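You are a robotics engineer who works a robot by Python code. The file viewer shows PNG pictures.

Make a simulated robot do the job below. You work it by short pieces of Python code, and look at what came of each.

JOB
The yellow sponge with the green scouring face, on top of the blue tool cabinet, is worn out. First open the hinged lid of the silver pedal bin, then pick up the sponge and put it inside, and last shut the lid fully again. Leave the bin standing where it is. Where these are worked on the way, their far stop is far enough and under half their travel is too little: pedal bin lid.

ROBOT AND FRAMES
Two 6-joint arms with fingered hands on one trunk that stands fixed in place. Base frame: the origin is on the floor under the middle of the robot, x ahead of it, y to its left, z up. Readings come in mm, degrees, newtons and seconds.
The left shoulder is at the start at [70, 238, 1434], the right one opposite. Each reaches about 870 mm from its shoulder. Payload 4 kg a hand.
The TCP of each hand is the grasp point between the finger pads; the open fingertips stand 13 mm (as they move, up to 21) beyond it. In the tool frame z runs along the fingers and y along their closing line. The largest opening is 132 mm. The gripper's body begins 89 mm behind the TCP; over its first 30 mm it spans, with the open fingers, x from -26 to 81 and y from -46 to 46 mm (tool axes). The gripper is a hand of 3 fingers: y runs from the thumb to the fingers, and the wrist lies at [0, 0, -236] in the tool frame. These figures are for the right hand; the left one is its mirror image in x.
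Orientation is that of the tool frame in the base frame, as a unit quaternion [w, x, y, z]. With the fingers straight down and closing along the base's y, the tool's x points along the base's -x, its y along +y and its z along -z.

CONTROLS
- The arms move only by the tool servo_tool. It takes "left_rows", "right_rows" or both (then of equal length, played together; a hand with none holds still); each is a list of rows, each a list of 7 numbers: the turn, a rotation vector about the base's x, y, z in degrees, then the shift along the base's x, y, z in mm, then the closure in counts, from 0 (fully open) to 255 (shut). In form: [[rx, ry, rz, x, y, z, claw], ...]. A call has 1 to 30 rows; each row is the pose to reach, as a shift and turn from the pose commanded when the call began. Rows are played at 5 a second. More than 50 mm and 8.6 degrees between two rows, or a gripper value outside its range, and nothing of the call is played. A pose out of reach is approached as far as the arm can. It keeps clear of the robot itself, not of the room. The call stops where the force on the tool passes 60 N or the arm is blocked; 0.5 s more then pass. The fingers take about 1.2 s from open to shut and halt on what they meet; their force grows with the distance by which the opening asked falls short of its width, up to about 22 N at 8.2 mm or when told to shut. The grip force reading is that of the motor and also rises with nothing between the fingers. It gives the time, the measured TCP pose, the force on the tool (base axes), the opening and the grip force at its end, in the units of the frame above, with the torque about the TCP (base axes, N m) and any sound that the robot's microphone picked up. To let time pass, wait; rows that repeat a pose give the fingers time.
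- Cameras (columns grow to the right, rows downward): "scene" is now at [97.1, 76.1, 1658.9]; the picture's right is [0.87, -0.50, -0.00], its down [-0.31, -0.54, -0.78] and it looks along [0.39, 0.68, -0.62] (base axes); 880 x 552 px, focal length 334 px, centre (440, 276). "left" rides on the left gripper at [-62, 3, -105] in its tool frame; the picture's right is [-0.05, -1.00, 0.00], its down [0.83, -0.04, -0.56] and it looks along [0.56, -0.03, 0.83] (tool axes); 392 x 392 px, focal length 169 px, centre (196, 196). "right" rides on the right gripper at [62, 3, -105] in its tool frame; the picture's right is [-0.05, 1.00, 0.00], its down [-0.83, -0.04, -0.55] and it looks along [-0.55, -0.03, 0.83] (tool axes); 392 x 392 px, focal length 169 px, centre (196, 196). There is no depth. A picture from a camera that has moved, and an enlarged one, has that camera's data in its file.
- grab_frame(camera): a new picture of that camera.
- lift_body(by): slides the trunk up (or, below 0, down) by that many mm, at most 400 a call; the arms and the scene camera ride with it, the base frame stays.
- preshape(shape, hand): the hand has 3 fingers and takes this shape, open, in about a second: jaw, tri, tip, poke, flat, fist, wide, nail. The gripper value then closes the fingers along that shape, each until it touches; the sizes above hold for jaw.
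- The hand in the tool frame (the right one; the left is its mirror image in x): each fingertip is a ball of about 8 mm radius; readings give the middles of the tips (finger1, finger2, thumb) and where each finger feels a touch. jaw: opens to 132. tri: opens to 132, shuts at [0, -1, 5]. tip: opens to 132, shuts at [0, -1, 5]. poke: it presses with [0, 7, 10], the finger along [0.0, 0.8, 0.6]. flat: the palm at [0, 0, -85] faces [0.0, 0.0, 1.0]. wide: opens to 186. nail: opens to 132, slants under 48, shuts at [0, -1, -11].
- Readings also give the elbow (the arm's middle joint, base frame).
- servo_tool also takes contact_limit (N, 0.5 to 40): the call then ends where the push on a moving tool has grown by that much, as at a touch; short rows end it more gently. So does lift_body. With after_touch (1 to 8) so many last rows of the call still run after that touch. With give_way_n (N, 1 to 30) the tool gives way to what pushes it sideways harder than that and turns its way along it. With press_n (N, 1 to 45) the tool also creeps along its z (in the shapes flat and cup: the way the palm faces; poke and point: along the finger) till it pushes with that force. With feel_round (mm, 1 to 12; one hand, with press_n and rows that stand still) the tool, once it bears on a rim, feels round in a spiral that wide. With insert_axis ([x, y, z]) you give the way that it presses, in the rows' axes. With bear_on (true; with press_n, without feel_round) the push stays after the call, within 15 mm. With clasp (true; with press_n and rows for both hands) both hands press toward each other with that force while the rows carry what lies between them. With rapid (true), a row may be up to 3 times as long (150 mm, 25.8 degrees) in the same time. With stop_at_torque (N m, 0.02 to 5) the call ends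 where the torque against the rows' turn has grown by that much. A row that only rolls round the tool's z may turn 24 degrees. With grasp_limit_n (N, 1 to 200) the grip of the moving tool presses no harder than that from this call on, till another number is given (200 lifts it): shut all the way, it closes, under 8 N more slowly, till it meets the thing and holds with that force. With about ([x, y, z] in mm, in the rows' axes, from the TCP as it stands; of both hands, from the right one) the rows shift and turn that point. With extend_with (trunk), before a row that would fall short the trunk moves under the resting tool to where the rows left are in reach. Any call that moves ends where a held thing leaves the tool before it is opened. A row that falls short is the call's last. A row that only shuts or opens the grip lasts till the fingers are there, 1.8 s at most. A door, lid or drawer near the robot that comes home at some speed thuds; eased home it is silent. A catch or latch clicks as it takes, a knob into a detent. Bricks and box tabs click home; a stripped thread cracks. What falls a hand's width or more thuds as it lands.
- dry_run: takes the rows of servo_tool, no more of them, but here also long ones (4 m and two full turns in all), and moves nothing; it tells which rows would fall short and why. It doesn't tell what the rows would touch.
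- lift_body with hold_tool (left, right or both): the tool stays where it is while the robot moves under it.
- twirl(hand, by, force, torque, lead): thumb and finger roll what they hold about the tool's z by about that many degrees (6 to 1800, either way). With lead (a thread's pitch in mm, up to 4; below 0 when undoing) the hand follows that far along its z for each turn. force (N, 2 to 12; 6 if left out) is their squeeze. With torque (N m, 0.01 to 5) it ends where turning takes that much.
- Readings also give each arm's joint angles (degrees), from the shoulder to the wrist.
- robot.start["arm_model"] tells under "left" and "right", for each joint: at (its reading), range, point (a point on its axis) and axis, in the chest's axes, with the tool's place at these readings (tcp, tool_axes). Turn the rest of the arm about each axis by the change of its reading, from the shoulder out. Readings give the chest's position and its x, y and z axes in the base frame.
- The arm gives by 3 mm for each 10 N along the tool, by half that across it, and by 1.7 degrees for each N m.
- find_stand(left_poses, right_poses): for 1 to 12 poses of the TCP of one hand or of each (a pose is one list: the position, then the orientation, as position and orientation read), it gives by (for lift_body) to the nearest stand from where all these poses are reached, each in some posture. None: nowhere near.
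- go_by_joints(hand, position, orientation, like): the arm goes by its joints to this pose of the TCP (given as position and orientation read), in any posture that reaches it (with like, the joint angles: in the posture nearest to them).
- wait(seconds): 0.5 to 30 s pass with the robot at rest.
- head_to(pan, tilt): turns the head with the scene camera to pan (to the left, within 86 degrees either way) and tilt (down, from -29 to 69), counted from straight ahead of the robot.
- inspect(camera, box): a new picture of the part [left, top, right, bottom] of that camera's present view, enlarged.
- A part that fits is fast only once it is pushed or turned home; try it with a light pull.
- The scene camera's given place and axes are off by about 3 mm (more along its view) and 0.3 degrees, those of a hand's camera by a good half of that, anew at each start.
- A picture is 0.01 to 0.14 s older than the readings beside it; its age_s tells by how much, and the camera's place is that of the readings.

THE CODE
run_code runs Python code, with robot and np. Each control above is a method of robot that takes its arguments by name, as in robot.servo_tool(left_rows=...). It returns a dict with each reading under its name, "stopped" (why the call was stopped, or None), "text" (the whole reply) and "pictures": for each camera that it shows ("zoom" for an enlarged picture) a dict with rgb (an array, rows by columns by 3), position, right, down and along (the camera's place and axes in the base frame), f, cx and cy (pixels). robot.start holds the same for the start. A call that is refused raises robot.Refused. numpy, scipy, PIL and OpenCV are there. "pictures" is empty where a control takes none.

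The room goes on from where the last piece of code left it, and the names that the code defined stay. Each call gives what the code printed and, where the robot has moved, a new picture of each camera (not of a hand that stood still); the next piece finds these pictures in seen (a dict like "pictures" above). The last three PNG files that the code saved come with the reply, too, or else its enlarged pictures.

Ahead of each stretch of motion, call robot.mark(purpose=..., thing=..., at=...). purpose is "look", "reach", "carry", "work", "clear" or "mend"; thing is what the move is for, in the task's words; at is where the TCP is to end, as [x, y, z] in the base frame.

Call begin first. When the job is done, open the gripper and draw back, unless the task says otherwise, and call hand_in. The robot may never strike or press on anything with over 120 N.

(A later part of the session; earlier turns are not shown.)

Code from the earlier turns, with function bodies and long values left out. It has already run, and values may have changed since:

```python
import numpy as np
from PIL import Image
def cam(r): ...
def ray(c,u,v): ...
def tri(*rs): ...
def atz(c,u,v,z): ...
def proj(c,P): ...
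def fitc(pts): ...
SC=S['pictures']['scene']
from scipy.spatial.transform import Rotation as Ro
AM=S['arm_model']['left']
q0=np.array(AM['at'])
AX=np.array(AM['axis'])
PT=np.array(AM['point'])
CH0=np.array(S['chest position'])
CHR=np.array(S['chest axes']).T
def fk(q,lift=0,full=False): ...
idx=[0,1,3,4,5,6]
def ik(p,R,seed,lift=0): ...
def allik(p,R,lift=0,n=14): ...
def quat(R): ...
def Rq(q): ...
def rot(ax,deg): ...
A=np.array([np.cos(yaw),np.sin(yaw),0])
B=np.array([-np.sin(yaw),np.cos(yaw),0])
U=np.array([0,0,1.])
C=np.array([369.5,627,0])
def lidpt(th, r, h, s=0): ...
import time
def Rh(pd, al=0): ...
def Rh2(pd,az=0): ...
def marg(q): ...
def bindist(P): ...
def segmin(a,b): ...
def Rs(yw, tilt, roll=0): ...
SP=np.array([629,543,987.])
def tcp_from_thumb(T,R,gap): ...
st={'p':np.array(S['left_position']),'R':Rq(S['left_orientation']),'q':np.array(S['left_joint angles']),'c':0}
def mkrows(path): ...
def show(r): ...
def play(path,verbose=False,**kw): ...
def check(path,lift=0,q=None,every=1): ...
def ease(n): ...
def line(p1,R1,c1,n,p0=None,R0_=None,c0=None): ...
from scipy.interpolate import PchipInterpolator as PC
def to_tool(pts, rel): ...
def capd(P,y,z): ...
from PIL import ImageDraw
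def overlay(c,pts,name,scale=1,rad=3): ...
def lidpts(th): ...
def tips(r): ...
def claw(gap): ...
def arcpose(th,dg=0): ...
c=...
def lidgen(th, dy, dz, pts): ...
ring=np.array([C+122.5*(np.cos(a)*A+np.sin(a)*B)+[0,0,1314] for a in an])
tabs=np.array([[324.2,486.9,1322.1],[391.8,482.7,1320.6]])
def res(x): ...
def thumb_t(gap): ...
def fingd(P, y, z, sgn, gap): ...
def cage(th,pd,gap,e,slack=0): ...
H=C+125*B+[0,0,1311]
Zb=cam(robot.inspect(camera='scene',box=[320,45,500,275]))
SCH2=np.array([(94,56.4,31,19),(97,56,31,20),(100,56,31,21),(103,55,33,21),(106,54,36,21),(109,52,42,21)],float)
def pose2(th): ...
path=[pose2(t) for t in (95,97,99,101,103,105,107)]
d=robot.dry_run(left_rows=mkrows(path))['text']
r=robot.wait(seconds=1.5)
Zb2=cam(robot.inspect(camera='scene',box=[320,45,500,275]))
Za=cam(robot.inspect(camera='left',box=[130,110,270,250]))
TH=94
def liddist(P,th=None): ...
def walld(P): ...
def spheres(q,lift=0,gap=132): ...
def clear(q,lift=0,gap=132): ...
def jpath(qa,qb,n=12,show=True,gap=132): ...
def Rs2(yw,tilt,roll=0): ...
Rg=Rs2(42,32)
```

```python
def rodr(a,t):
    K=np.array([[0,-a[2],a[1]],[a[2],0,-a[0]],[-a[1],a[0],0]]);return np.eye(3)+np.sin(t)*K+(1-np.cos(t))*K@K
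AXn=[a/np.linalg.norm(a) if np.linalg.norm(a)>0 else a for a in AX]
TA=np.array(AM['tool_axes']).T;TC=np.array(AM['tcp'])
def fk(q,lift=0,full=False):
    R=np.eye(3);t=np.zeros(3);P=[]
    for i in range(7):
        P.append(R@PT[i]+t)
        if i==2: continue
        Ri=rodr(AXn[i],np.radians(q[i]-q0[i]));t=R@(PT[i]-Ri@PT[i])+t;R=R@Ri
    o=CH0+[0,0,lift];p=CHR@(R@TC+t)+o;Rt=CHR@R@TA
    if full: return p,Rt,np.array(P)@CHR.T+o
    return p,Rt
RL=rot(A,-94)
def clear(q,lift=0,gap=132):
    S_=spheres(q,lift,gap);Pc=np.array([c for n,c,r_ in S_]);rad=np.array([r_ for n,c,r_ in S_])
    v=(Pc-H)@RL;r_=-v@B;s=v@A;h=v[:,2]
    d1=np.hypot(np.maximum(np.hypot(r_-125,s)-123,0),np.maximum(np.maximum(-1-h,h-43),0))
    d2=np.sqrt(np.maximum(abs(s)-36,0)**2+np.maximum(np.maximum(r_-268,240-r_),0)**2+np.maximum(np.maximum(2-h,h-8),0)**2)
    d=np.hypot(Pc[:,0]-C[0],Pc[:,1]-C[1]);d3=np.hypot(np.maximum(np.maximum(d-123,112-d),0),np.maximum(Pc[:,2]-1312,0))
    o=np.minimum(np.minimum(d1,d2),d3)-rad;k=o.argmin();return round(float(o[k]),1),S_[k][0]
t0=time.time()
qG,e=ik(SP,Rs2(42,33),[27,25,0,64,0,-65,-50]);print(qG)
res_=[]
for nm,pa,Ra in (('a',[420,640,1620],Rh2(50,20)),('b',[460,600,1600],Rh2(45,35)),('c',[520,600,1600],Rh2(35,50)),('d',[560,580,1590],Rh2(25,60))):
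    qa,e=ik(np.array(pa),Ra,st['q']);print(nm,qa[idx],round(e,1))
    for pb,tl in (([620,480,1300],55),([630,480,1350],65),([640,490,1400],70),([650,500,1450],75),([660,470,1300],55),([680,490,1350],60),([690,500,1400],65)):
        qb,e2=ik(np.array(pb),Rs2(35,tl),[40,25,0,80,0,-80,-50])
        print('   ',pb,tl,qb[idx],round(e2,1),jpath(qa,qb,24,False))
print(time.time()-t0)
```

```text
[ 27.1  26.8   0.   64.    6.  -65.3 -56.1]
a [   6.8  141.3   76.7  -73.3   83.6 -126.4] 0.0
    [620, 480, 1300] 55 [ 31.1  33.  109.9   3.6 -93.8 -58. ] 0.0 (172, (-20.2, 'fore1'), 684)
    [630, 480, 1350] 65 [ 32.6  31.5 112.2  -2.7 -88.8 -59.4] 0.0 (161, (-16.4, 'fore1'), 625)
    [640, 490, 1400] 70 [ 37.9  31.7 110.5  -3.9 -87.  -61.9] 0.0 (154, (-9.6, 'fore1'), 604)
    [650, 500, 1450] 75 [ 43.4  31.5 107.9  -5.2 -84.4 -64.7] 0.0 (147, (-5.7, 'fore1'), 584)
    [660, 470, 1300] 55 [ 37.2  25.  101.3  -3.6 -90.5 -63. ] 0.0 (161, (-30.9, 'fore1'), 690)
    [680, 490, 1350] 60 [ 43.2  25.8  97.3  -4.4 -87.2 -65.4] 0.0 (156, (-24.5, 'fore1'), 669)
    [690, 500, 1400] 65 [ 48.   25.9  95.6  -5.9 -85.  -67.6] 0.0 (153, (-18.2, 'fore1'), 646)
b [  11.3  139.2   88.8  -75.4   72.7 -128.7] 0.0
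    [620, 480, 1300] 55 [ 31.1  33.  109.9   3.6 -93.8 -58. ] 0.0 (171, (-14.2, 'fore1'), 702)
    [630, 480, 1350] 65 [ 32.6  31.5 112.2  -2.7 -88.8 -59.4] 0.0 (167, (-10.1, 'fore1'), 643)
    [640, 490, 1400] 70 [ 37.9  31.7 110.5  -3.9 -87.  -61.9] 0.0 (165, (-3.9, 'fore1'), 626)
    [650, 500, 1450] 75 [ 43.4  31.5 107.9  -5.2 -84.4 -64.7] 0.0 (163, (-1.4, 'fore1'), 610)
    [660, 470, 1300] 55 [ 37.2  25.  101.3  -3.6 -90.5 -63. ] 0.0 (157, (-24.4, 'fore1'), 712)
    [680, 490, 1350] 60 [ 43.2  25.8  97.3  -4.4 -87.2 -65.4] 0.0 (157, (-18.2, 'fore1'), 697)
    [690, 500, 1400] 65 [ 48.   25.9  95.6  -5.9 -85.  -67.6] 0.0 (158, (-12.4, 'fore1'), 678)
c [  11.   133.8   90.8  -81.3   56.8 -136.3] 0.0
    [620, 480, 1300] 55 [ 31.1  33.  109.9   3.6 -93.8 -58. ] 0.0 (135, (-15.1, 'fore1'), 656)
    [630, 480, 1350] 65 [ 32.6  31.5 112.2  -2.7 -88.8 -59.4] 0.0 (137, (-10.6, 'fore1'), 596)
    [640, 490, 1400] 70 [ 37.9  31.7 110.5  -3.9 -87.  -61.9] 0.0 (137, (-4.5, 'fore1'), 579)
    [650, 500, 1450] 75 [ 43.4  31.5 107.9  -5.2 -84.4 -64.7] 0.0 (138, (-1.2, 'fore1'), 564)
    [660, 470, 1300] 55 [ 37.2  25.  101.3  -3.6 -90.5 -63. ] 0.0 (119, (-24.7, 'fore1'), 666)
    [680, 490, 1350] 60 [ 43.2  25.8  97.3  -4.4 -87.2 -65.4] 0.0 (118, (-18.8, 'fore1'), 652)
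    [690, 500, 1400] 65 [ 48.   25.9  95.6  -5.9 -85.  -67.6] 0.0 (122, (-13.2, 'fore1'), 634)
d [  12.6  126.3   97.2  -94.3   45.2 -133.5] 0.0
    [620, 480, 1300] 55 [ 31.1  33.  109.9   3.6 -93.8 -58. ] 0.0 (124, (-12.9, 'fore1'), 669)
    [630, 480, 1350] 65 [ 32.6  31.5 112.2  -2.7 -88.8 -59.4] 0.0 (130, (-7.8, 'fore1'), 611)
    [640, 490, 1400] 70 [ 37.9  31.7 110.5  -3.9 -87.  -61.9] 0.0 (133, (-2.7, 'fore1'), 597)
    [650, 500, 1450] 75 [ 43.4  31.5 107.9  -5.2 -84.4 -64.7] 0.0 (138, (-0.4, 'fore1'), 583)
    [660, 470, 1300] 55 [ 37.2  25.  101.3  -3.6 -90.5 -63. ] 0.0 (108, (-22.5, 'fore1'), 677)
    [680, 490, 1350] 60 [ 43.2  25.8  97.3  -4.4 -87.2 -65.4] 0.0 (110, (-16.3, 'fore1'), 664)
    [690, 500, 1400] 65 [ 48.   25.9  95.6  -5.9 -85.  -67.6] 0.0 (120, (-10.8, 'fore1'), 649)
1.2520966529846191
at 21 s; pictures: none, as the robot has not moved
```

```python
def jpath(qa,qb,n=12,show=True,gap=132,lift=0):
    pa,pb=fk(qa,lift)[0],fk(qb,lift)[0];u=(pb-pa)/np.linalg.norm(pb-pa);mx=0;mc=(999,'');L=0;pp=pa;mr=-999;low=9999
    for t in np.linspace(0,1,n+1):
        q=qa+(qb-qa)*t;p,R,P=fk(q,lift,True);s=np.clip((p-pa)@u,0,np.linalg.norm(pb-pa));dev=np.linalg.norm(p-pa-s*u);c=clear(q,lift,gap)
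        mx=max(mx,dev);mc=min(mc,c);L+=np.linalg.norm(p-pp);pp=p;mr=max(mr,p[0]-p[1]);low=min(low,p[2])
        if show: print(round(t,2),p,'z',R[:,2]*10,'wrist',P[5],'elbow',P[3],round(dev),c)
    return round(mx),mc,round(L),round(mr),round(min(pa[2],pb[2])-low)
L=55
for yw,tl in ((37,30),(40,33),(42,35)):
    qG,e=ik(SP,Rs2(yw,tl),[27,25,0,64,0,-65,-50],L);print(qG,e,clear(qG,L,100))
for nm,pa,Ra in (('a',[420,640,1680],Rh2(45,20)),('b',[460,600,1660],Rh2(40,35)),('c',[500,580,1660],Rh2(30,45)),('d',[540,560,1640],Rh2(25,55))):
    qa,e=ik(np.array(pa),Ra,st['q'],L);print(nm,qa[idx],round(e,1))
    for pb,tl in (([580,470,1250],45),([600,470,1300],50),([600,470,1350],60),([600,470,1400],70),([620,480,1400],65),([610,480,1450],75)):
        qb,e2=ik(np.array(pb),Rs2(35,tl),[40,25,0,80,0,-80,-50],L)
        print('   ',pb,tl,qb[idx],round(e2,1),jpath(qa,qb,24,False,lift=L))
```

```text
[ 30.   25.5   0.   50.6   9.6 -56.  -64.5] 2.986567922565284e-13 (33.4, 'fore3')
[ 28.2  24.6   0.   52.8   5.  -54.6 -58.5] 3.8169802836154347e-13 (39.8, 'fore3')
[ 27.2  23.9   0.   53.9   1.6 -53.7 -54.5] 3.890360550704876e-12 (44.9, 'fore3')
a [   9.6  140.6   81.8  -78.8   81.7 -122.5] 0.0
    [580, 470, 1250] 45 [ 18.1  36.5 112.   10.4 -92.3 -50.6] 0.0 (194, (7.3, 'fore1'), 763, 110, 0)
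    [600, 470, 1300] 50 [ 24.2  33.9 111.9   6.1 -93.8 -54.3] 0.0 (187, (11.8, 'fore1'), 739, 130, 0)
    [600, 470, 1350] 60 [ 23.8  34.7 117.3   0.8 -90.8 -53.7] 0.0 (183, (21.3, 'fore1'), 682, 130, 0)
    [600, 470, 1400] 70 [ 24.   35.  121.1  -4.8 -86.6 -53.6] 0.0 (175, (28.6, 'fore1'), 632, 142, 0)
    [620, 480, 1400] 65 [ 30.4  33.4 114.5  -1.5 -89.2 -57.5] 0.0 (174, (24.3, 'fore1'), 662, 140, 0)
    [610, 480, 1450] 75 [ 29.4  35.7 119.5  -5.3 -85.2 -56. ] 0.0 (167, (31.2, 'fore1'), 614, 130, 0)
b [  14.1  137.7   93.5  -82.    71.1 -124.3] 0.0
    [580, 470, 1250] 45 [ 18.1  36.5 112.   10.4 -92.3 -50.6] 0.0 (187, (10.8, 'fore1'), 773, 152, 0)
    [600, 470, 1300] 50 [ 24.2  33.9 111.9   6.1 -93.8 -54.3] 0.0 (184, (15.6, 'fore1'), 755, 144, 0)
    [600, 470, 1350] 60 [ 23.8  34.7 117.3   0.8 -90.8 -53.7] 0.0 (188, (25.2, 'fore1'), 697, 162, 0)
    [600, 470, 1400] 70 [ 24.   35.  121.1  -4.8 -86.6 -53.6] 0.0 (187, (32.2, 'fore1'), 645, 175, 0)
    [620, 480, 1400] 65 [ 30.4  33.4 114.5  -1.5 -89.2 -57.5] 0.0 (182, (27.3, 'fore1'), 681, 147, 0)
    [610, 480, 1450] 75 [ 29.4  35.7 119.5  -5.3 -85.2 -56. ] 0.0 (184, (33.2, 'elbow'), 629, 163, 0)
c [  16.2  133.7  101.   -92.8   60.4 -121.6] 0.0
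    [580, 470, 1250] 45 [ 18.1  36.5 112.   10.4 -92.3 -50.6] 0.0 (174, (13.0, 'fore1'), 785, 175, 0)
    [600, 470, 1300] 50 [ 24.2  33.9 111.9   6.1 -93.8 -54.3] 0.0 (173, (18.0, 'fore1'), 770, 168, 0)
    [600, 470, 1350] 60 [ 23.8  34.7 117.3   0.8 -90.8 -53.7] 0.0 (181, (27.5, 'fore1'), 714, 182, 0)
    [600, 470, 1400] 70 [ 24.   35.  121.1  -4.8 -86.6 -53.6] 0.0 (187, (33.7, 'fore1'), 664, 194, 0)
    [620, 480, 1400] 65 [ 30.4  33.4 114.5  -1.5 -89.2 -57.5] 0.0 (177, (29.0, 'fore1'), 700, 169, 0)
    [610, 480, 1450] 75 [ 29.4  35.7 119.5  -5.3 -85.2 -56. ] 0.0 (186, (32.6, 'elbow'), 649, 183, 0)
d [  15.3  127.8  104.5 -101.    51.4 -121.6] 0.0
    [580, 470, 1250] 45 [ 18.1  36.5 112.   10.4 -92.3 -50.6] 0.0 (155, (13.5, 'fore1'), 768, 188, 0)
    [600, 470, 1300] 50 [ 24.2  33.9 111.9   6.1 -93.8 -54.3] 0.0 (156, (18.7, 'fore1'), 757, 182, 0)
    [600, 470, 1350] 60 [ 23.8  34.7 117.3   0.8 -90.8 -53.7] 0.0 (168, (28.1, 'fore1'), 703, 195, 0)
    [600, 470, 1400] 70 [ 24.   35.  121.1  -4.8 -86.6 -53.6] 0.0 (177, (33.9, 'fore1'), 653, 205, 0)
    [620, 480, 1400] 65 [ 30.4  33.4 114.5  -1.5 -89.2 -57.5] 0.0 (166, (29.6, 'fore1'), 691, 183, 0)
    [610, 480, 1450] 75 [ 29.4  35.7 119.5  -5.3 -85.2 -56. ] 0.0 (178, (32.9, 'elbow'), 640, 196, 0)
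at 21 s; pictures: none, as the robot has not moved
```

```python
import os;print(sorted(os.listdir('.')))
im=Image.open(sorted([f for f in os.listdir('.') if f.endswith('.png') and f[:3].isdigit()])[0])
qb,e2=ik(np.array([600,465,1400.]),Rs2(35,70),[40,25,0,80,0,-80,-50],L);print(qb)
print(jpath(st['q'],qb,12,True,lift=L))
c=seen['scene'];im=Image.fromarray(c['rgb']);d=ImageDraw.Draw(im)
for n,P,r_ in spheres(st['q']):
    a=(P-c['position'])@c['along']
    if a>50:
        u,v=proj(c,P);k=c['f']*r_/a;d.ellipse([u-k,v-k,u+k,v+k],outline=(255,0,0))
im.save('a.png')
```

```text
['.link', '.mark', '.new', '.shown', 'a.png', 'b.png', 'c.png', 'now.json', 'pics', 'printed.txt']
Traceback (most recent call last):
  File "code31", line 3, in <module>
    im=Image.open(sorted([f for f in os.listdir('.') if f.endswith('.png') and f[:3].isdigit()])[0])
                  ~~~~~~~~~~~~~~~~~~~~~~~~~~~~~~~~~~~~~~~~~~~~~~~~~~~~~~~~~~~~~~~~~~~~~~~~~~~~~~^^^
IndexError: list index out of range
at 21 s; pictures: none, as the robot has not moved
```

```python
qb,e2=ik(np.array([600,465,1400.]),Rs2(35,70),[40,25,0,80,0,-80,-50],L);print(qb)
print(jpath(st['q'],qb,12,True,lift=L))
c=cam(robot.grab_frame(camera='scene'));im=Image.fromarray(c['rgb']);d=ImageDraw.Draw(im)
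for n,P,r_ in spheres(st['q']):
    a=(P-c['position'])@c['along']
    if a>50:
        u,v=proj(c,P);k=c['f']*r_/a;d.ellipse([u-k,v-k,u+k,v+k],outline=(255,0,0))
im.save('a.png')
Rg=Rs2(41,34);q=qb
for p,R,c_ in line(SP,Rg,0,10,np.array([600,465,1400.]),Rs2(35,70),0):
    q,e=ik(p,R,q,L);print(p,q[idx],round(e,1),clear(q,L,110))
print(os.listdir('pics'))
```

```text
[ 24.3  33.4   0.  121.4  -6.  -87.1 -54.6]
0.0 [ 373.9  779.5 1618.8] z [ 0.5  5.5 -8.3] wrist [ 362.9  649.3 1815.9] elbow [ 124.7  478.6 1695.3] 0 (30.9, 'fing')
0.08 [ 441.8  779.1 1554.3] z [ 3.3  4.4 -8.4] wrist [ 364.   675.9 1752.2] elbow [ 112.3  506.1 1661.5] 66 (24.9, 'fing')
0.17 [ 508.3  754.8 1510. ] z [ 5.9  2.8 -7.6] wrist [ 368.8  687.9 1688.7] elbow [ 103.1  528.1 1623.5] 105 (6.9, 'hand')
0.25 [ 566.1  717.3 1489.7] z [ 8.   1.3 -5.9] wrist [ 377.1  685.9 1628.3] elbow [  97.4  544.3 1582.4] 124 (16.7, 'hand')
0.33 [ 609.6  678.  1491. ] z [ 9.4  0.3 -3.5] wrist [ 388.3  670.9 1573.8] elbow [  95.7  554.3 1539.2] 132 (29.4, 'wrist')
0.42 [ 636.5  646.1 1505.5] z [10.   0.1 -0.9] wrist [ 401.1  644.5 1527.5] elbow [  98.1  557.9 1495.3] 139 (50.9, 'wrist')
0.5 [ 648.   625.5 1522.3] z [9.9 0.7 1.3] wrist [ 414.3  609.  1490.9] elbow [ 104.5  555.1 1451.6] 144 (82.6, 'wrist')
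0.58 [ 648.   614.7 1531.1] z [9.4 2.  2.8] wrist [ 426.1  566.6 1465.1] elbow [ 114.9  545.8 1409.6] 144 (62.4, 'fore1')
0.67 [ 641.6  607.3 1525.4] z [8.7 3.7 3.2] wrist [ 435.1  519.9 1450.3] elbow [ 128.7  530.3 1370.2] 133 (30.5, 'fore1')
0.75 [ 633.   594.5 1503.9] z [8.2 5.2 2.5] wrist [ 439.8  471.4 1445.9] elbow [ 145.5  508.8 1334.5] 113 (10.4, 'fore1')
0.83 [ 624.4  568.7 1470.8] z [7.8 6.1 0.8] wrist [ 438.9  423.5 1450.8] elbow [ 164.5  481.9 1303.5] 85 (11.1, 'fore1')
0.92 [ 614.5  525.3 1433.5] z [ 7.7  6.2 -1.3] wrist [ 431.8  378.3 1463.1] elbow [ 185.   450.1 1277.8] 48 (33.1, 'fore1')
1.0 [ 600.  465. 1400.] z [ 7.7  5.4 -3.4] wrist [ 418.   337.6 1480.9] elbow [ 206.   413.9 1258.1] 0 (66.2, 'fore1')
(144, (6.9, 'hand'), 604, 135, 0)
[ 601.6  469.3 1377.4] [ 22.4  33.8 120.   -5.3 -85.9 -53. ] 0.0 (63.2, 'fore1')
[ 604.   475.7 1343.3] [ 20.   34.1 117.4  -4.3 -84.1 -51.1] 0.0 (60.6, 'fore1')
[ 607.1  484.  1299.4] [ 17.5  33.9 113.5  -3.2 -81.5 -49.4] 0.0 (53.0, 'fing')
[ 610.7  493.6 1248.3] [ 15.7  33.  107.9  -2.  -78.1 -48.5] 0.0 (51.5, 'fing')
[ 614.5  504.  1193.5] [ 15.1  31.5 100.6  -0.8 -74.3 -48.5] 0.0 (50.9, 'fing')
[ 618.3  514.4 1138.7] [ 15.8  29.7  91.7   0.4 -70.1 -49.4] 0.0 (51.0, 'fing')
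[ 621.9  524.  1087.6] [ 17.9  27.9  81.8   1.5 -65.8 -51. ] 0.0 (50.1, 'wrist')
[ 625.   532.3 1043.7] [ 21.   26.3  71.4   2.4 -61.5 -53. ] 0.0 (45.6, 'fore3')
[ 627.4  538.7 1009.6] [ 24.5  25.1  61.4   3.1 -57.4 -54.9] 0.0 (43.1, 'fore3')
[629. 543. 987.] [ 27.7  24.3  53.4   3.4 -54.1 -56.5] 0.0 (42.2, 'fore3')
['011_zoom.png', '001_scene.png', '015_scene.json', '001_right.png', '007_zoom.json', '015_right.json', '031_zoom.json', '024_zoom.json', '012_zoom.json', '004_zoom.png', '049_right.json', '013_zoom.json', '023_scene.png', '008_zoom.png', '034_right.png', '000_scene.png', '034_left.json', '003_zoom.json', '041_zoom.json', '017_scene.json', '030_right.json', '039_right.json', '005_zoom.png', '036_zoom.json', '039_scene.png', '000_left.json', '045_left.json', '028_left.png', '001_right.json', '015_right.png', '000_left.png', '030_scene.json', '039_right.png', '030_left.png', '028_left.json', '040_zoom.json', '049_right.png', '002_zoom.json', '018_zoom.png', '017_left.json', '000_scene.json', '039_left.json', '015_left.png', '034_right.json', '048_zoom.json', '050_scene.json', '012_zoom.png', '039_scene.json', '023_right.png', '049_left.png', '049_scene.json', '011_zoom.json', '007_zoom.png', '034_scene.png', '040_zoom.png', '010_zoom.json', '029_zoom.png', '039_left.png', '008_zoom.json', '009_zoom.png', '047_zoom.json', '049_left.json', '036_zoom.png', '037_zoom.png', '045_left.png', '025_zoom.json', '000_right.png', '023_left.json', '026_zoom.json', '017_scene.png', '015_scene.png', '020_zoom.png', '017_left.png', '023_left.png', '001_left.png', '042_zoom.png', '034_left.png', '047_zoom.png', '037_zoom.json', '049_scene.png', '023_scene.json', '045_scene.png', '045_right.json', '001_left.json', '030_scene.png', '035_left.png', '048_zoom.png', '042_zoom.json',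 '041_zoom.png', '015_left.json', '018_zoom.json', '029_zoom.json', '050_scene.png', '017_right.json', '035_left.json', '020_zoom.json', '030_left.json', '045_scene.json', '023_right.json', '006_zoom.json', '006_zoom.png', '030_right.png', '004_zoom.json', '019_zoom.json', '024_zoom.png', '010_zoom.png', '013_zoom.png', '025_zoom.png', '003_zoom.png', '034_scene.json', '009_zoom.json', '002_zoom.png', '019_zoom.png', '026_zoom.png', '005_zoom.json', '001_scene.json', '000_right.json', '045_right.png', '031_zoom.png', '017_right.png']
at 21 s; pictures: a.png
```

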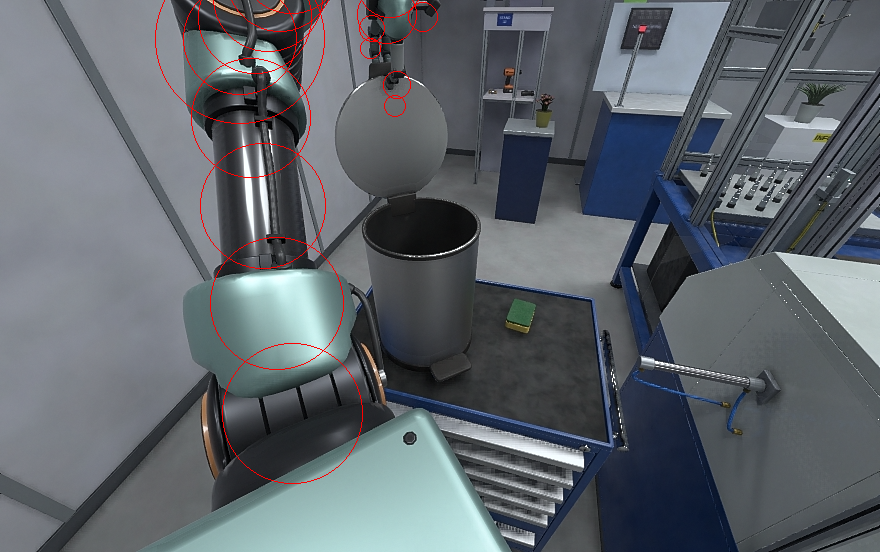

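```python
im=Image.open('pics/017_scene.png').convert('RGB');d=ImageDraw.Draw(im);c=SC
for n,P,r_ in spheres(np.array([0.0,138.8,0.0,136.4,-96.0,91.1,-46.3])):
    a=(P-c['position'])@c['along']
    if a>50 and n!='up':
        u,v=proj(c,P);k=c['f']*r_/a;d.ellipse([u-k,v-k,u+k,v+k],outline=(255,0,0))
im.save('a.png')
for nm,pa,Ra in (('a',[420,640,1665],Rh2(45,20)),('a2',[440,630,1650],Rh2(45,28)),('b',[460,610,1650],Rh2(42,35)),('b2',[480,620,1640],Rh2(40,40))):
    qa,e=ik(np.array(pa),Ra,st['q'],L);print(nm,qa[idx],round(e,1))
    for pb,tl,yw in (([600,465,1400],70,35),([600,460,1420],72,35),([605,450,1420],72,30),([610,465,1440],75,32)):
        qb,e2=ik(np.array(pb),Rs2(yw,tl),[40,25,0,80,0,-80,-50],L)
        print('   ',pb,tl,qb[idx],round(e2,1),jpath(qa,qb,24,False,lift=L))
```

```text
a [  10.8  138.5   84.9  -81.4   81.8 -120.3] 0.0
    [600, 465, 1400] 70 [ 24.3  33.4 121.4  -6.  -87.1 -54.6] 0.0 (184, (28.6, 'fore1'), 655, 156, 0)
    [600, 460, 1420] 72 [ 26.3  31.8 122.3  -7.8 -87.8 -56.6] 0.0 (181, (30.6, 'fore1'), 651, 157, 0)
    [605, 450, 1420] 72 [ 25.1  35.2 123.   -1.5 -85.1 -56. ] 0.0 (178, (33.1, 'fore1'), 646, 163, 0)
    [610, 465, 1440] 75 [ 27.   35.8 121.3  -3.6 -83.5 -55.7] 0.0 (175, (32.3, 'fore1'), 633, 155, 0)
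a2 [  12.1  136.1   87.8  -81.1   77.4 -124.5] 0.0
    [600, 465, 1400] 70 [ 24.3  33.4 121.4  -6.  -87.1 -54.6] 0.0 (188, (29.5, 'fore1'), 643, 163, 0)
    [600, 460, 1420] 72 [ 26.3  31.8 122.3  -7.8 -87.8 -56.6] 0.0 (185, (31.3, 'fore1'), 638, 164, 0)
    [605, 450, 1420] 72 [ 25.1  35.2 123.   -1.5 -85.1 -56. ] 0.0 (182, (33.6, 'fore1'), 633, 169, 0)
    [610, 465, 1440] 75 [ 27.   35.8 121.3  -3.6 -83.5 -55.7] 0.0 (180, (32.9, 'fore1'), 621, 162, 0)
b [  13.5  135.9   91.8  -81.7   72.  -126.2] 0.0
    [600, 465, 1400] 70 [ 24.3  33.4 121.4  -6.  -87.1 -54.6] 0.0 (187, (30.9, 'fore1'), 637, 172, 0)
    [600, 460, 1420] 72 [ 26.3  31.8 122.3  -7.8 -87.8 -56.6] 0.0 (185, (32.5, 'fore1'), 633, 172, 0)
    [605, 450, 1420] 72 [ 25.1  35.2 123.   -1.5 -85.1 -56. ] 0.0 (183, (34.8, 'fore1'), 627, 177, 0)
    [610, 465, 1440] 75 [ 27.   35.8 121.3  -3.6 -83.5 -55.7] 0.0 (182, (33.8, 'fore1'), 615, 170, 0)
b2 [  13.2  132.1   91.6  -84.6   67.8 -129.8] 0.0
    [600, 465, 1400] 70 [ 24.3  33.4 121.4  -6.  -87.1 -54.6] 0.0 (184, (30.5, 'fore1'), 622, 168, 0)
    [600, 460, 1420] 72 [ 26.3  31.8 122.3  -7.8 -87.8 -56.6] 0.0 (183, (32.3, 'fore1'), 618, 168, 0)
    [605, 450, 1420] 72 [ 25.1  35.2 123.   -1.5 -85.1 -56. ] 0.0 (181, (34.1, 'fore1'), 612, 173, 0)
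    [610, 465, 1440] 75 [ 27.   35.8 121.3  -3.6 -83.5 -55.7] 0.0 (179, (33.7, 'fore1'), 600, 167, 0)
at 21 s; pictures: a.png
```

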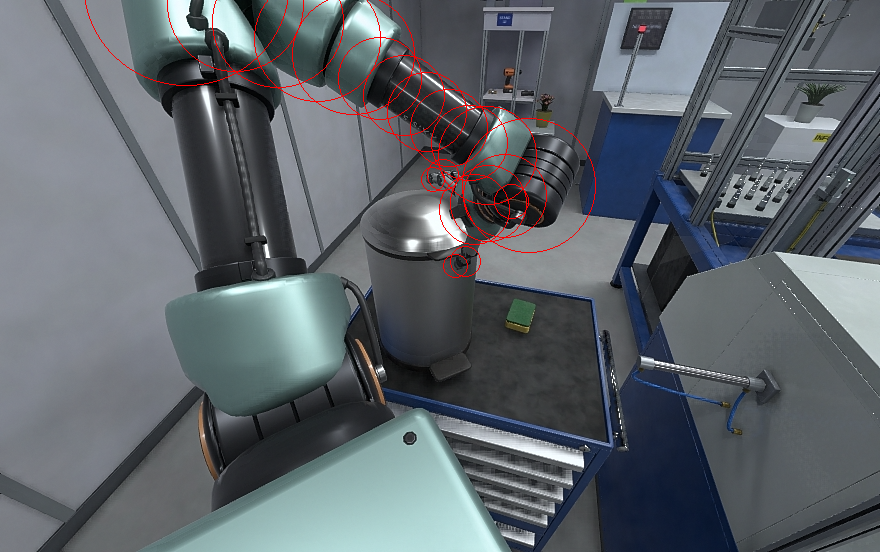

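```python
from scipy.interpolate import CubicSpline
def spline(keys):
    # keys: (row index, p, R, claw); starts at the commanded pose
    ks=[(0,st['p'],st['R'],st['c'])]+keys
    t=np.array([k[0] for k in ks],float)
    P=np.array([k[1] for k in ks],float);V=np.array([Ro.from_matrix(k[2]@st['R'].T).as_rotvec() for k in ks]);c=np.array([k[3] for k in ks],float)
    fp,fv,fc=PC(t,P),PC(t,V),PC(t,c)
    return [(fp(i),Ro.from_rotvec(fv(i)).as_matrix()@st['R'],float(np.clip(fc(i),0,255))) for i in range(1,int(t[-1])+1)]
def check(path,lift=0,q=None,gap=None):
    q=st['q'].copy() if q is None else np.array(q,float);pp,pR=st['p'],st['R']
    for i,(p,R,c) in enumerate(path):
        q,e=ik(p,R,q,lift)
        print(i,p,'c',round(c),'J',q[idx],'m',round(marg(q),1),'e',round(e,1),'step',round(np.linalg.norm(p-pp),1),round(np.degrees(Ro.from_matrix(R@pR.T).magnitude()),1),clear(q,lift,132*(1-c/255)))
        pp,pR=p,R
    return q
st['c']=197;print(st['p'])
Rr=Rh2(56.5)
path=spline([(1,[379.5,779,1565],Rr,165),(2,[380,773,1574],Rr,130),(3,[381,761,1586],Rh2(56,1),95),(5,[394,718,1599],Rh2(53,8),50),(8,[448,650,1593],Rh2(45,28),45),(10,[475,624,1586],Rh2(41,38),45),(11,[480,620,1585],Rh2(40,40),45)])
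check(path)
for p,R,c in path[:6]:
    g=132*(1-c/255);print('fingers',p+R@[0,g/2+9,5],'thumb',p+R@[0,-g/2-9,5])
print(lidpt(94,268,5))
d=robot.dry_run(left_rows=mkrows(path))['text'];print(d)
if 'every row is in reach' in d:
    robot.mark(purpose='clear',thing='pedal bin lid',at=[480,620,1585])
    r=play(path)
    robot.mark(purpose='reach',thing='sponge',at=[480,620,1640])
    r=robot.lift_body(by=55);print(r['text'])
    st.update(p=np.array(r['left_position']),R=Rq(r['left_orientation']),q=np.array(r['left_joint angles']),r=r)
```

```text
[ 379.2  781.6 1561.1]
0 [ 379.5  779.  1565. ] c 165 J [  -9.4  132.1   47.7  -77.1   87.8 -130.3] m 14.9 e 0.0 step 4.7 0.3 (-8.0, 'fing')
1 [ 380.  773. 1574.] c 130 J [  -9.7  133.3   47.1  -76.1   88.5 -130.6] m 13.7 e 0.0 step 10.8 0.0 (5.8, 'fing')
2 [ 381.  761. 1586.] c 95 J [  -8.   134.5   49.   -76.    89.2 -130.2] m 12.5 e 0.0 step 17.0 1.1 (22.3, 'fing')
3 [ 385.6  741.3 1594.7] c 66 J [  -4.   135.3   55.3  -77.2   89.1 -128.5] m 11.7 e 0.0 step 22.0 3.0 (28.1, 'fing')
4 [ 394.  718. 1599.] c 50 J [   0.6  135.7   63.2  -78.4   87.9 -126.8] m 11.3 e 0.0 step 25.1 4.6 (34.2, 'fing')
5 [ 408.7  694.2 1598. ] c 47 J [   4.6  135.6   71.4  -79.7   85.  -125.8] m 11.4 e 0.0 step 28.0 6.4 (42.2, 'fing')
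6 [ 429.3  669.9 1595.7] c 46 J [   7.6  135.5   78.5  -80.6   80.5 -126.1] m 11.5 e 0.0 step 31.9 7.9 (65.4, 'fing')
7 [ 448.  650. 1593.] c 45 J [   9.7  135.1   83.8  -81.4   76.  -127.1] m 11.9 e 0.0 step 27.5 7.2 (92.2, 'fing')
8 [ 463.6  634.4 1589.2] c 45 J [  11.3  134.1   87.8  -82.6   72.1 -128.2] m 12.9 e 0.0 step 22.4 6.1 (115.4, 'fing')
9 [ 475.  624. 1586.] c 45 J [  12.5  132.9   90.4  -83.8   69.1 -129.2] m 14.1 e 0.0 step 15.8 4.6 (130.2, 'fing')
10 [ 480.  620. 1585.] c 45 J [  13.2  132.1   91.6  -84.6   67.8 -129.8] m 14.9 e 0.0 step 6.5 2.2 (136.1, 'fing')
fingers [ 381.8  808.6 1578.7] thumb [ 377.6  754.9 1543. ]
fingers [ 382.9  810.1 1592.7] thumb [ 377.5  741.4 1547. ]
fingers [ 385.3  805.4 1610. ] thumb [ 377.3  722.2 1553.7]
fingers [ 392.8  790.9 1623.9] thumb [ 379.2  697.4 1557.2]
fingers [ 405.4  769.3 1632.4] thumb [ 383.9  672.6 1557.7]
fingers [ 425.   743.2 1634. ] thumb [ 394.4  651.2 1554.3]
[ 381.2  775.2 1578. ]
every row is in reach
left fingertips at the last pose, as now bent (base frame): [[502.0, 624.0, 1599.0], [485.0, 641.0, 1600.0], [471.0, 611.0, 1564.0]]
stop: None | t 23.7 | p [480.9, 621.3, 1584.0] q [0.159, 0.342, 0.837, 0.397] F [-0.1, -0.1, 0.4] T [0.01, 0.01, -0.04] gap 106.6 grip 0.1
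  tips [[-12.3, 62.6, 5.2], [12.1, 62.1, 5.1], [-0.1, -64.2, 4.8]] J [14.8, 131.6, 0.0, 93.1, -86.0, 68.5, -129.0] chest [3.2, 0.9, 1433.0]
  err [ 0.9  1.3 -1. ] [ 0.7 -0.2  0.2]
clock: 25.0
left_position: [481.3, 620.3, 1640.1]
left_orientation: [0.161, 0.343, 0.837, 0.395]
left_force: [-0.4, 0.2, 0.4]
left_torque: [-0.01, 0.0, -0.01]
left_finger_gap: 106.6
left_grip_force: 0.0
left_shape: jaw
left_fingertips: [[-12.3, 62.6, 5.2], [12.1, 62.1, 5.1], [-0.1, -64.2, 4.8]]
left_joint angles: [14.7, 131.6, 0.0, 92.9, -85.9, 68.5, -129.2]
left_elbow: [45.7, 478.3, 1703.3]
right_position: [657.6, -235.9, 1214.0]
right_orientation: [-0.001, 0.0, 1.0, 0.0]
right_force: [0.2, 0.6, -0.4]
right_torque: [-0.02, -0.03, 0.03]
right_finger_gap: 131.5
right_grip_force: 0.0
right_shape: jaw
right_fingertips: [[12.8, 73.4, 4.7], [-12.8, 74.9, 4.8], [-0.4, -74.8, 3.8]]
right_joint angles: [57.7, -0.1, 0.0, 58.0, -0.1, -115.7, -90.0]
right_elbow: [357.7, -237.5, 1344.8]
trunk travel left (down, up): [-935.0, 5.0]
chest position: [4.4, 2.4, 1487.5]
chest axes: [[1.0, 0.0, -0.0028], [0.0, 1.0, -0.0013], [0.0028, 0.0013, 1.0]]
head pan, tilt: [60.1, 38.3]
at 25 s; pictures: scene, right, left
```

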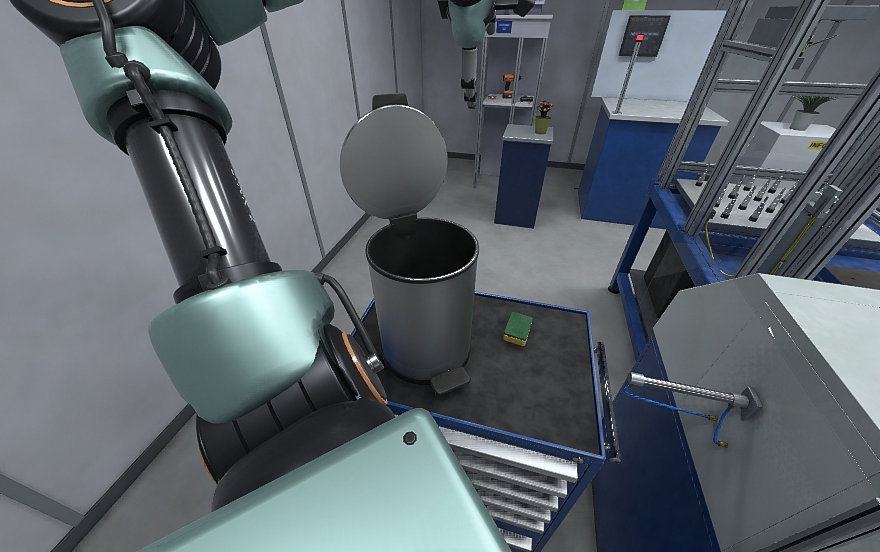

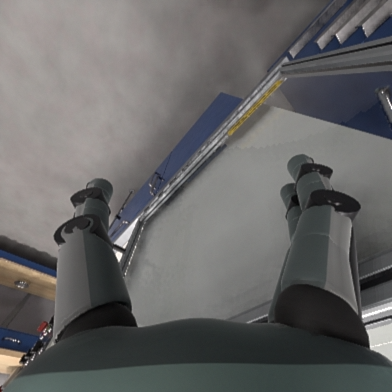

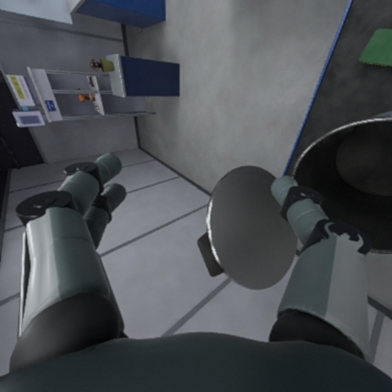

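```python
Lft=54
Zs=cam(robot.inspect(camera='left',box=[340,15,392,80]))
pb=np.array([605,450,1420.]);Rb=Rs2(30,72)
qb,e=ik(pb,Rb,[25,35,0,123,0,-85,-56],Lft);print(qb,e)
print(jpath(st['q'],qb,12,True,lift=Lft,gap=107))
robot.mark(purpose='reach',thing='sponge',at=[float(x) for x in pb])
try:
    r=robot.go_by_joints(hand='left',position=[float(x) for x in pb],orientation=quat(Rb),like=[float(x) for x in qb]);print(r['text'])
    st.update(p=pb,R=Rb,q=np.array(r['left_joint angles']),r=r)
except robot.Refused as ex: print('refused',ex)
```

```text
[ 25.3  35.2   0.  123.   -1.4 -85.2 -56.1] 4.4847033059615255e-13
0.0 [ 475.3  618.2 1641.5] z [ 5.4  5.5 -6.3] wrist [ 347.4  487.5 1791.3] elbow [  43.5  477.1 1702.1] 0 (156.0, 'fing')
0.08 [ 529.7  568.8 1606.8] z [ 7.4  2.7 -6.2] wrist [ 355.   504.6 1752.5] elbow [  49.8  504.5 1667.4] 31 (194.1, 'fing')
0.17 [ 569.4  513.7 1597.7] z [ 8.7 -0.  -4.9] wrist [ 363.4  514.2 1713.6] elbow [  58.1  526.6 1629.6] 72 (222.9, 'fing')
0.25 [ 593.8  466.4 1610.6] z [ 9.4 -2.1 -2.8] wrist [ 372.2  516.8 1675.8] elbow [  68.4  543.1 1589.5] 118 (205.4, 'wrist')
0.33 [ 604.8  436.7 1637. ] z [ 9.5 -3.2 -0.1] wrist [ 381.   512.7 1639.9] elbow [  80.5  553.6 1548. ] 158 (189.2, 'fore1')
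0.42 [ 606.5  429.2 1665.2] z [ 9.2 -3.1  2.5] wrist [ 389.5  502.7 1606.9] elbow [  94.2  557.8 1506. ] 183 (174.9, 'fore1')
0.5 [ 603.6  442.2 1683.6] z [ 8.7 -1.9  4.5] wrist [ 397.2  487.6 1577.5] elbow [ 109.3  555.8 1464.2] 186 (136.4, 'elbow')
0.58 [ 600.5  468.5 1683.4] z [8.3 0.  5.6] wrist [ 403.9  468.  1552.2] elbow [ 125.4  547.5 1423.6] 170 (99.1, 'elbow')
0.67 [ 600.2  497.3 1660.2] z [8.1 2.2 5.5] wrist [ 409.1  445.1 1531.3] elbow [ 142.2  533.2 1385. ] 139 (67.9, 'elbow')
0.75 [ 603.3  517.  1615.1] z [8.1 4.1 4.2] wrist [ 412.5  419.6 1515. ] elbow [ 159.2  513.  1349.1] 104 (45.6, 'fore1')
0.83 [ 607.7  518.3 1553.9] z [8.2 5.3 2.1] wrist [ 414.   392.6 1503.3] elbow [ 176.1  487.4 1316.7] 70 (34.1, 'fore1')
0.92 [ 609.9  495.9 1485.6] z [ 8.3  5.5 -0.4] wrist [ 413.3  365.  1496.1] elbow [ 192.4  456.9 1288.3] 38 (41.1, 'fore1')
1.0 [ 605.  450. 1420.] z [ 8.2  4.8 -3.1] wrist [ 410.3  337.6 1493.1] elbow [ 207.6  422.1 1264.6] 0 (63.1, 'elbow')
(186, (34.1, 'fore1'), 624, 177, 0)
clock: 29.7
left_position: [605.0, 449.2, 1419.8]
left_orientation: [-0.151, 0.782, 0.211, 0.567]
left_force: [0.1, 0.3, 0.2]
left_torque: [0.03, -0.02, -0.02]
left_finger_gap: 106.7
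left_grip_force: 0.1
left_shape: jaw
left_fingertips: [[-12.3, 62.6, 5.2], [12.1, 62.1, 5.1], [-0.1, -64.2, 4.8]]
left_joint angles: [-22.6, 143.7, 0.0, 124.4, 25.8, -56.4, 45.9]
left_elbow: [197.1, 428.1, 1718.1]
right_position: [657.3, -237.5, 1214.0]
right_orientation: [0.0, 0.0, 1.0, 0.0]
right_force: [0.9, 0.7, -0.3]
right_torque: [-0.02, 0.0, 0.01]
right_finger_gap: 131.5
right_grip_force: 0.0
right_shape: jaw
right_fingertips: [[12.8, 73.4, 4.7], [-12.8, 74.9, 4.8], [-0.4, -74.8, 3.8]]
right_joint angles: [57.6, 0.0, 0.0, 58.4, -0.1, -115.9, -90.0]
right_elbow: [356.6, -239.5, 1337.5]
trunk travel left (down, up): [-935.0, 5.0]
chest position: [3.7, 0.5, 1487.6]
chest axes: [[1.0, 0.0, -0.0031], [0.0, 1.0, -0.0007], [0.0031, 0.0007, 1.0]]
head pan, tilt: [60.0, 38.3]
at 30 s; pictures: scene, left, 055_zoom.png
```

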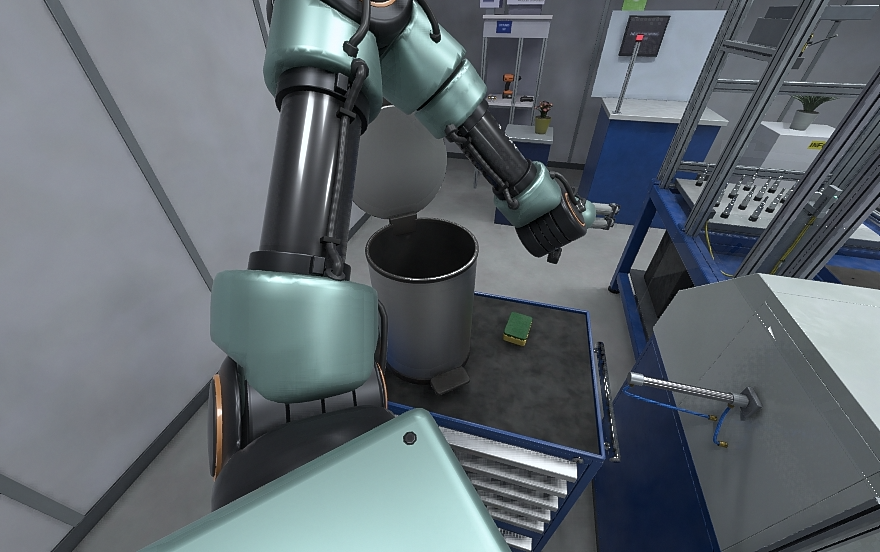

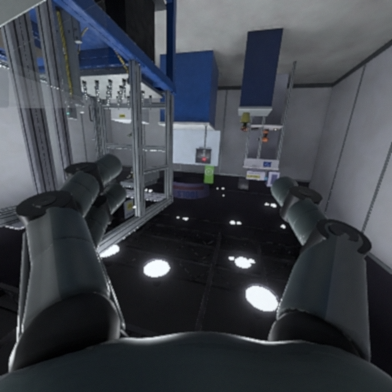

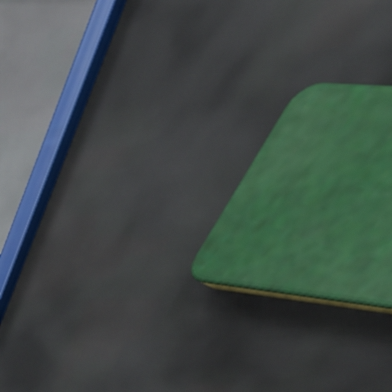

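```python
qa=st['q'];print(fk(qa,Lft)[0])
Rg=Rs2(41,34)
print(robot.dry_run(left_rows=mkrows([(SP+[0,0,60],Rg,45)]))['text'])
out=[]
for x in (580,610,640):
 for y in (400,430,460,490):
  for z in (1250,1300,1350,1400):
   for yw in (25,40):
    for tl in (45,60,75):
        p=np.array([x,y,z],float);R=Rs2(yw,tl)
        q,e=ik(p,R,[25,30,0,115,0,-85,-56],Lft)
        if e>1 or q[1]>31 or marg(q)<5: continue
        dev,mc,Ln,mr,sink=jpath(qa,q,16,False,107,Lft)
        out.append((mc[0],dev,Ln,mr,sink,x,y,z,yw,tl,q[idx].round(0).tolist(),mc[1]))
out.sort(key=lambda o:-o[0])
for o in [o for o in out if o[1]<175][:25]: print(o)
print(len(out));
for o in out[:8]: print(o)
```

```text
[ 598.9  448.3 1421.9]
left hand would fall short: row 1 (row 1: joint 2 at its end (1 is at the shoulder); short by 133.0 mm and 14.0 degrees; another posture of the arm reaches the last pose; with extend_with the robot looks for a place from which the rows are in reach)
left fingertips at the last pose, as now bent (base frame): [[664.0, 492.0, 1036.0], [680.0, 504.0, 1050.0], [589.0, 593.0, 1044.0]]
(52.8, 67, 186, 180, 5, 580, 400, 1400, 25, 75, [17.0, 30.0, 132.0, -6.0, -82.0, -57.0], 'fore1')
(52.0, 69, 189, 180, 1, 580, 400, 1350, 25, 75, [9.0, 28.0, 130.0, -10.0, -74.0, -54.0], 'fing')
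(46.2, 114, 296, 180, 4, 580, 400, 1400, 25, 60, [29.0, 30.0, 127.0, 5.0, -101.0, -62.0], 'fore1')
(44.8, 81, 231, 180, 0, 580, 400, 1350, 40, 75, [15.0, 6.0, 125.0, -36.0, -76.0, -62.0], 'fore1')
(44.5, 102, 280, 180, 0, 580, 400, 1350, 25, 60, [20.0, 30.0, 127.0, 3.0, -93.0, -59.0], 'fore1')
(43.6, 83, 228, 180, 2, 580, 400, 1400, 40, 75, [23.0, 6.0, 127.0, -35.0, -83.0, -68.0], 'fore1')
(43.0, 87, 221, 151, 0, 580, 430, 1350, 40, 75, [15.0, 16.0, 125.0, -29.0, -78.0, -56.0], 'fore1')
(43.0, 77, 225, 210, 1, 610, 400, 1350, 25, 75, [14.0, 23.0, 124.0, -12.0, -71.0, -59.0], 'fore1')
(42.3, 93, 219, 151, 0, 580, 430, 1400, 40, 75, [22.0, 17.0, 126.0, -26.0, -86.0, -61.0], 'fore1')
(41.5, 78, 224, 210, 6, 610, 400, 1400, 25, 75, [21.0, 25.0, 126.0, -8.0, -79.0, -62.0], 'fore1')
(41.2, 93, 211, 151, 0, 580, 460, 1400, 40, 75, [21.0, 28.0, 125.0, -18.0, -86.0, -54.0], 'fore1')
(40.1, 89, 213, 151, 0, 580, 460, 1350, 40, 75, [13.0, 26.0, 124.0, -22.0, -79.0, -50.0], 'fore1')
(39.1, 129, 342, 210, 6, 610, 400, 1400, 25, 60, [33.0, 24.0, 121.0, 1.0, -98.0, -67.0], 'fore1')
(38.6, 145, 341, 151, 1, 580, 430, 1400, 40, 60, [33.0, 20.0, 122.0, -15.0, -104.0, -64.0], 'fore1')
(37.9, 138, 353, 180, 3, 580, 400, 1400, 40, 60, [34.0, 10.0, 123.0, -25.0, -104.0, -70.0], 'fore1')
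(37.8, 143, 327, 151, 0, 580, 460, 1400, 40, 60, [32.0, 29.0, 121.0, -6.0, -103.0, -58.0], 'fore1')
(37.4, 122, 336, 180, 0, 580, 400, 1350, 40, 60, [26.0, 10.0, 123.0, -25.0, -97.0, -65.0], 'fore1')
(36.3, 152, 405, 180, 2, 580, 400, 1350, 25, 45, [32.0, 29.0, 119.0, 12.0, -109.0, -63.0], 'fore1')
(35.8, 129, 324, 151, 0, 580, 430, 1350, 40, 60, [25.0, 20.0, 122.0, -16.0, -98.0, -60.0], 'fore1')
(34.9, 97, 281, 210, 0, 610, 400, 1350, 40, 75, [19.0, 5.0, 119.0, -37.0, -74.0, -61.0], 'fore1')
(34.8, 102, 279, 210, 4, 610, 400, 1400, 40, 75, [26.0, 5.0, 120.0, -35.0, -80.0, -67.0], 'fore1')
(34.8, 81, 227, 180, 0, 610, 430, 1300, 25, 75, [6.0, 30.0, 120.0, -11.0, -62.0, -49.0], 'fing')
(34.5, 115, 325, 210, 1, 610, 400, 1350, 25, 60, [25.0, 25.0, 121.0, -0.0, -91.0, -64.0], 'fore1')
(34.4, 85, 244, 210, 0, 610, 400, 1300, 25, 75, [7.0, 21.0, 121.0, -16.0, -63.0, -56.0], 'fing')
(33.3, 133, 311, 151, 0, 580, 460, 1350, 40, 60, [24.0, 29.0, 121.0, -7.0, -96.0, -54.0], 'fore1')
167
(52.8, 67, 186, 180, 5, 580, 400, 1400, 25, 75, [17.0, 30.0, 132.0, -6.0, -82.0, -57.0], 'fore1')
(52.0, 69, 189, 180, 1, 580, 400, 1350, 25, 75, [9.0, 28.0, 130.0, -10.0, -74.0, -54.0], 'fing')
(46.2, 114, 296, 180, 4, 580, 400, 1400, 25, 60, [29.0, 30.0, 127.0, 5.0, -101.0, -62.0], 'fore1')
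(44.8, 81, 231, 180, 0, 580, 400, 1350, 40, 75, [15.0, 6.0, 125.0, -36.0, -76.0, -62.0], 'fore1')
(44.5, 102, 280, 180, 0, 580, 400, 1350, 25, 60, [20.0, 30.0, 127.0, 3.0, -93.0, -59.0], 'fore1')
(43.6, 83, 228, 180, 2, 580, 400, 1400, 40, 75, [23.0, 6.0, 127.0, -35.0, -83.0, -68.0], 'fore1')
(43.0, 87, 221, 151, 0, 580, 430, 1350, 40, 75, [15.0, 16.0, 125.0, -29.0, -78.0, -56.0], 'fore1')
(43.0, 77, 225, 210, 1, 610, 400, 1350, 25, 75, [14.0, 23.0, 124.0, -12.0, -71.0, -59.0], 'fore1')
at 30 s; pictures: scene
```

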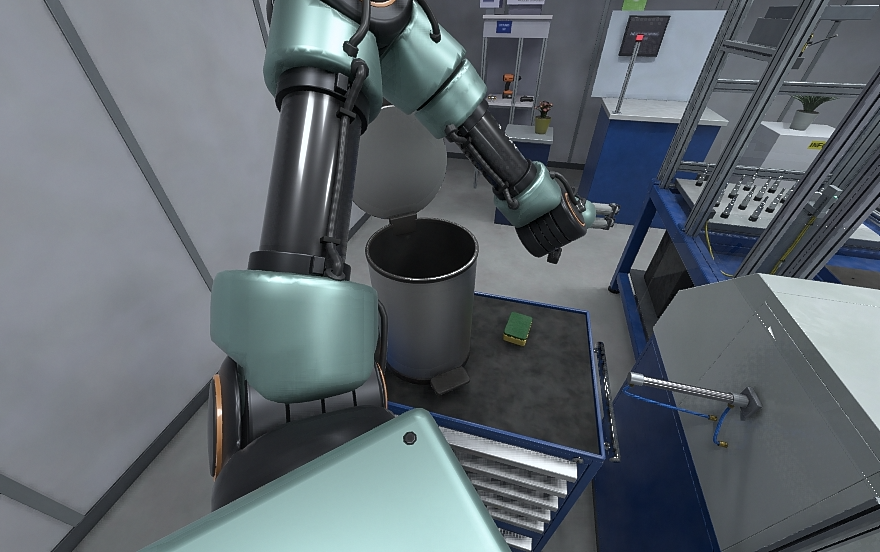

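```python
pb=np.array([585,440,1340.]);Rb=Rs2(36,70)
qb,e=ik(pb,Rb,[15,25,0,123,0,-85,-56],Lft);print(qb,e)
print(jpath(st['q'],qb,12,True,lift=Lft,gap=107))
robot.mark(purpose='reach',thing='sponge',at=[float(x) for x in pb])
try:
    r=robot.go_by_joints(hand='left',position=[float(x) for x in pb],orientation=quat(Rb),like=[float(x) for x in qb]);print(r['text'])
    st.update(p=pb,R=Rb,q=np.array(r['left_joint angles']),r=r)
except robot.Refused as ex: print('refused',ex)
```

```text
[ 14.9  25.3   0.  124.1 -16.1 -82.2 -53.6] 2.2623661685335454e-13
0.0 [ 598.9  448.3 1421.9] z [ 8.2  4.7 -3.1] wrist [ 403.9  336.3 1494.9] elbow [ 195.5  427.2 1715.6] 0 (126.8, 'fing')
0.08 [ 593.2  471.9 1429.3] z [ 8.3  4.8 -2.8] wrist [ 396.8  358.  1495.4] elbow [ 170.8  468.6 1688. ] 25 (121.8, 'fing')
0.17 [ 586.6  492.8 1432.4] z [ 8.3  4.9 -2.5] wrist [ 389.7  376.2 1491.9] elbow [ 147.7  503.2 1652.1] 47 (108.0, 'cam')
0.25 [ 579.8  510.4 1431.3] z [ 8.3  5.1 -2.3] wrist [ 383.4  390.3 1484.9] elbow [ 127.6  530.  1609.2] 66 (92.6, 'cam')
0.33 [ 573.6  523.9 1426.5] z [ 8.3  5.3 -2.1] wrist [ 378.4  399.8 1475.4] elbow [ 111.8  548.1 1561. ] 80 (78.4, 'cam')
0.42 [ 568.4  533.  1418.3] z [ 8.2  5.4 -1.9] wrist [ 375.3  404.6 1464.1] elbow [ 101.2  557.  1509.3] 90 (65.8, 'cam')
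0.5 [ 564.9  537.  1407.6] z [ 8.1  5.6 -1.9] wrist [ 374.3  404.4 1452.1] elbow [  96.3  556.5 1456. ] 96 (56.2, 'cam')
0.58 [ 563.3  535.7 1395. ] z [ 7.9  5.8 -1.9] wrist [ 375.6  399.3 1440.4] elbow [  97.4  546.5 1403.4] 95 (51.4, 'cam')
0.67 [ 563.8  528.5 1381.5] z [ 7.8  5.9 -2.1] wrist [ 378.9  389.4 1430.1] elbow [ 104.2  527.4 1353.4] 89 (47.5, 'fore1')
0.75 [ 566.5  515.4 1368.2] z [ 7.7  5.9 -2.3] wrist [ 384.2  375.  1422.2] elbow [ 116.1  499.7 1308.1] 76 (40.4, 'fore1')
0.83 [ 571.3  496.2 1356.2] z [ 7.6  5.9 -2.6] wrist [ 390.7  356.5 1417.6] elbow [ 132.3  464.3 1269.3] 57 (42.8, 'fing')
0.92 [ 577.6  471.  1346.4] z [ 7.6  5.8 -3. ] wrist [ 398.   334.4 1417. ] elbow [ 151.4  422.1 1238.3] 31 (51.8, 'fing')
1.0 [ 585.  440. 1340.] z [ 7.6  5.5 -3.4] wrist [ 405.3  309.5 1420.9] elbow [ 172.1  374.5 1216.4] 0 (72.1, 'fing')
(96, (40.4, 'fore1'), 238, 151, 0)
refused it found no way there; nothing moved
at 30 s; pictures: scene
```

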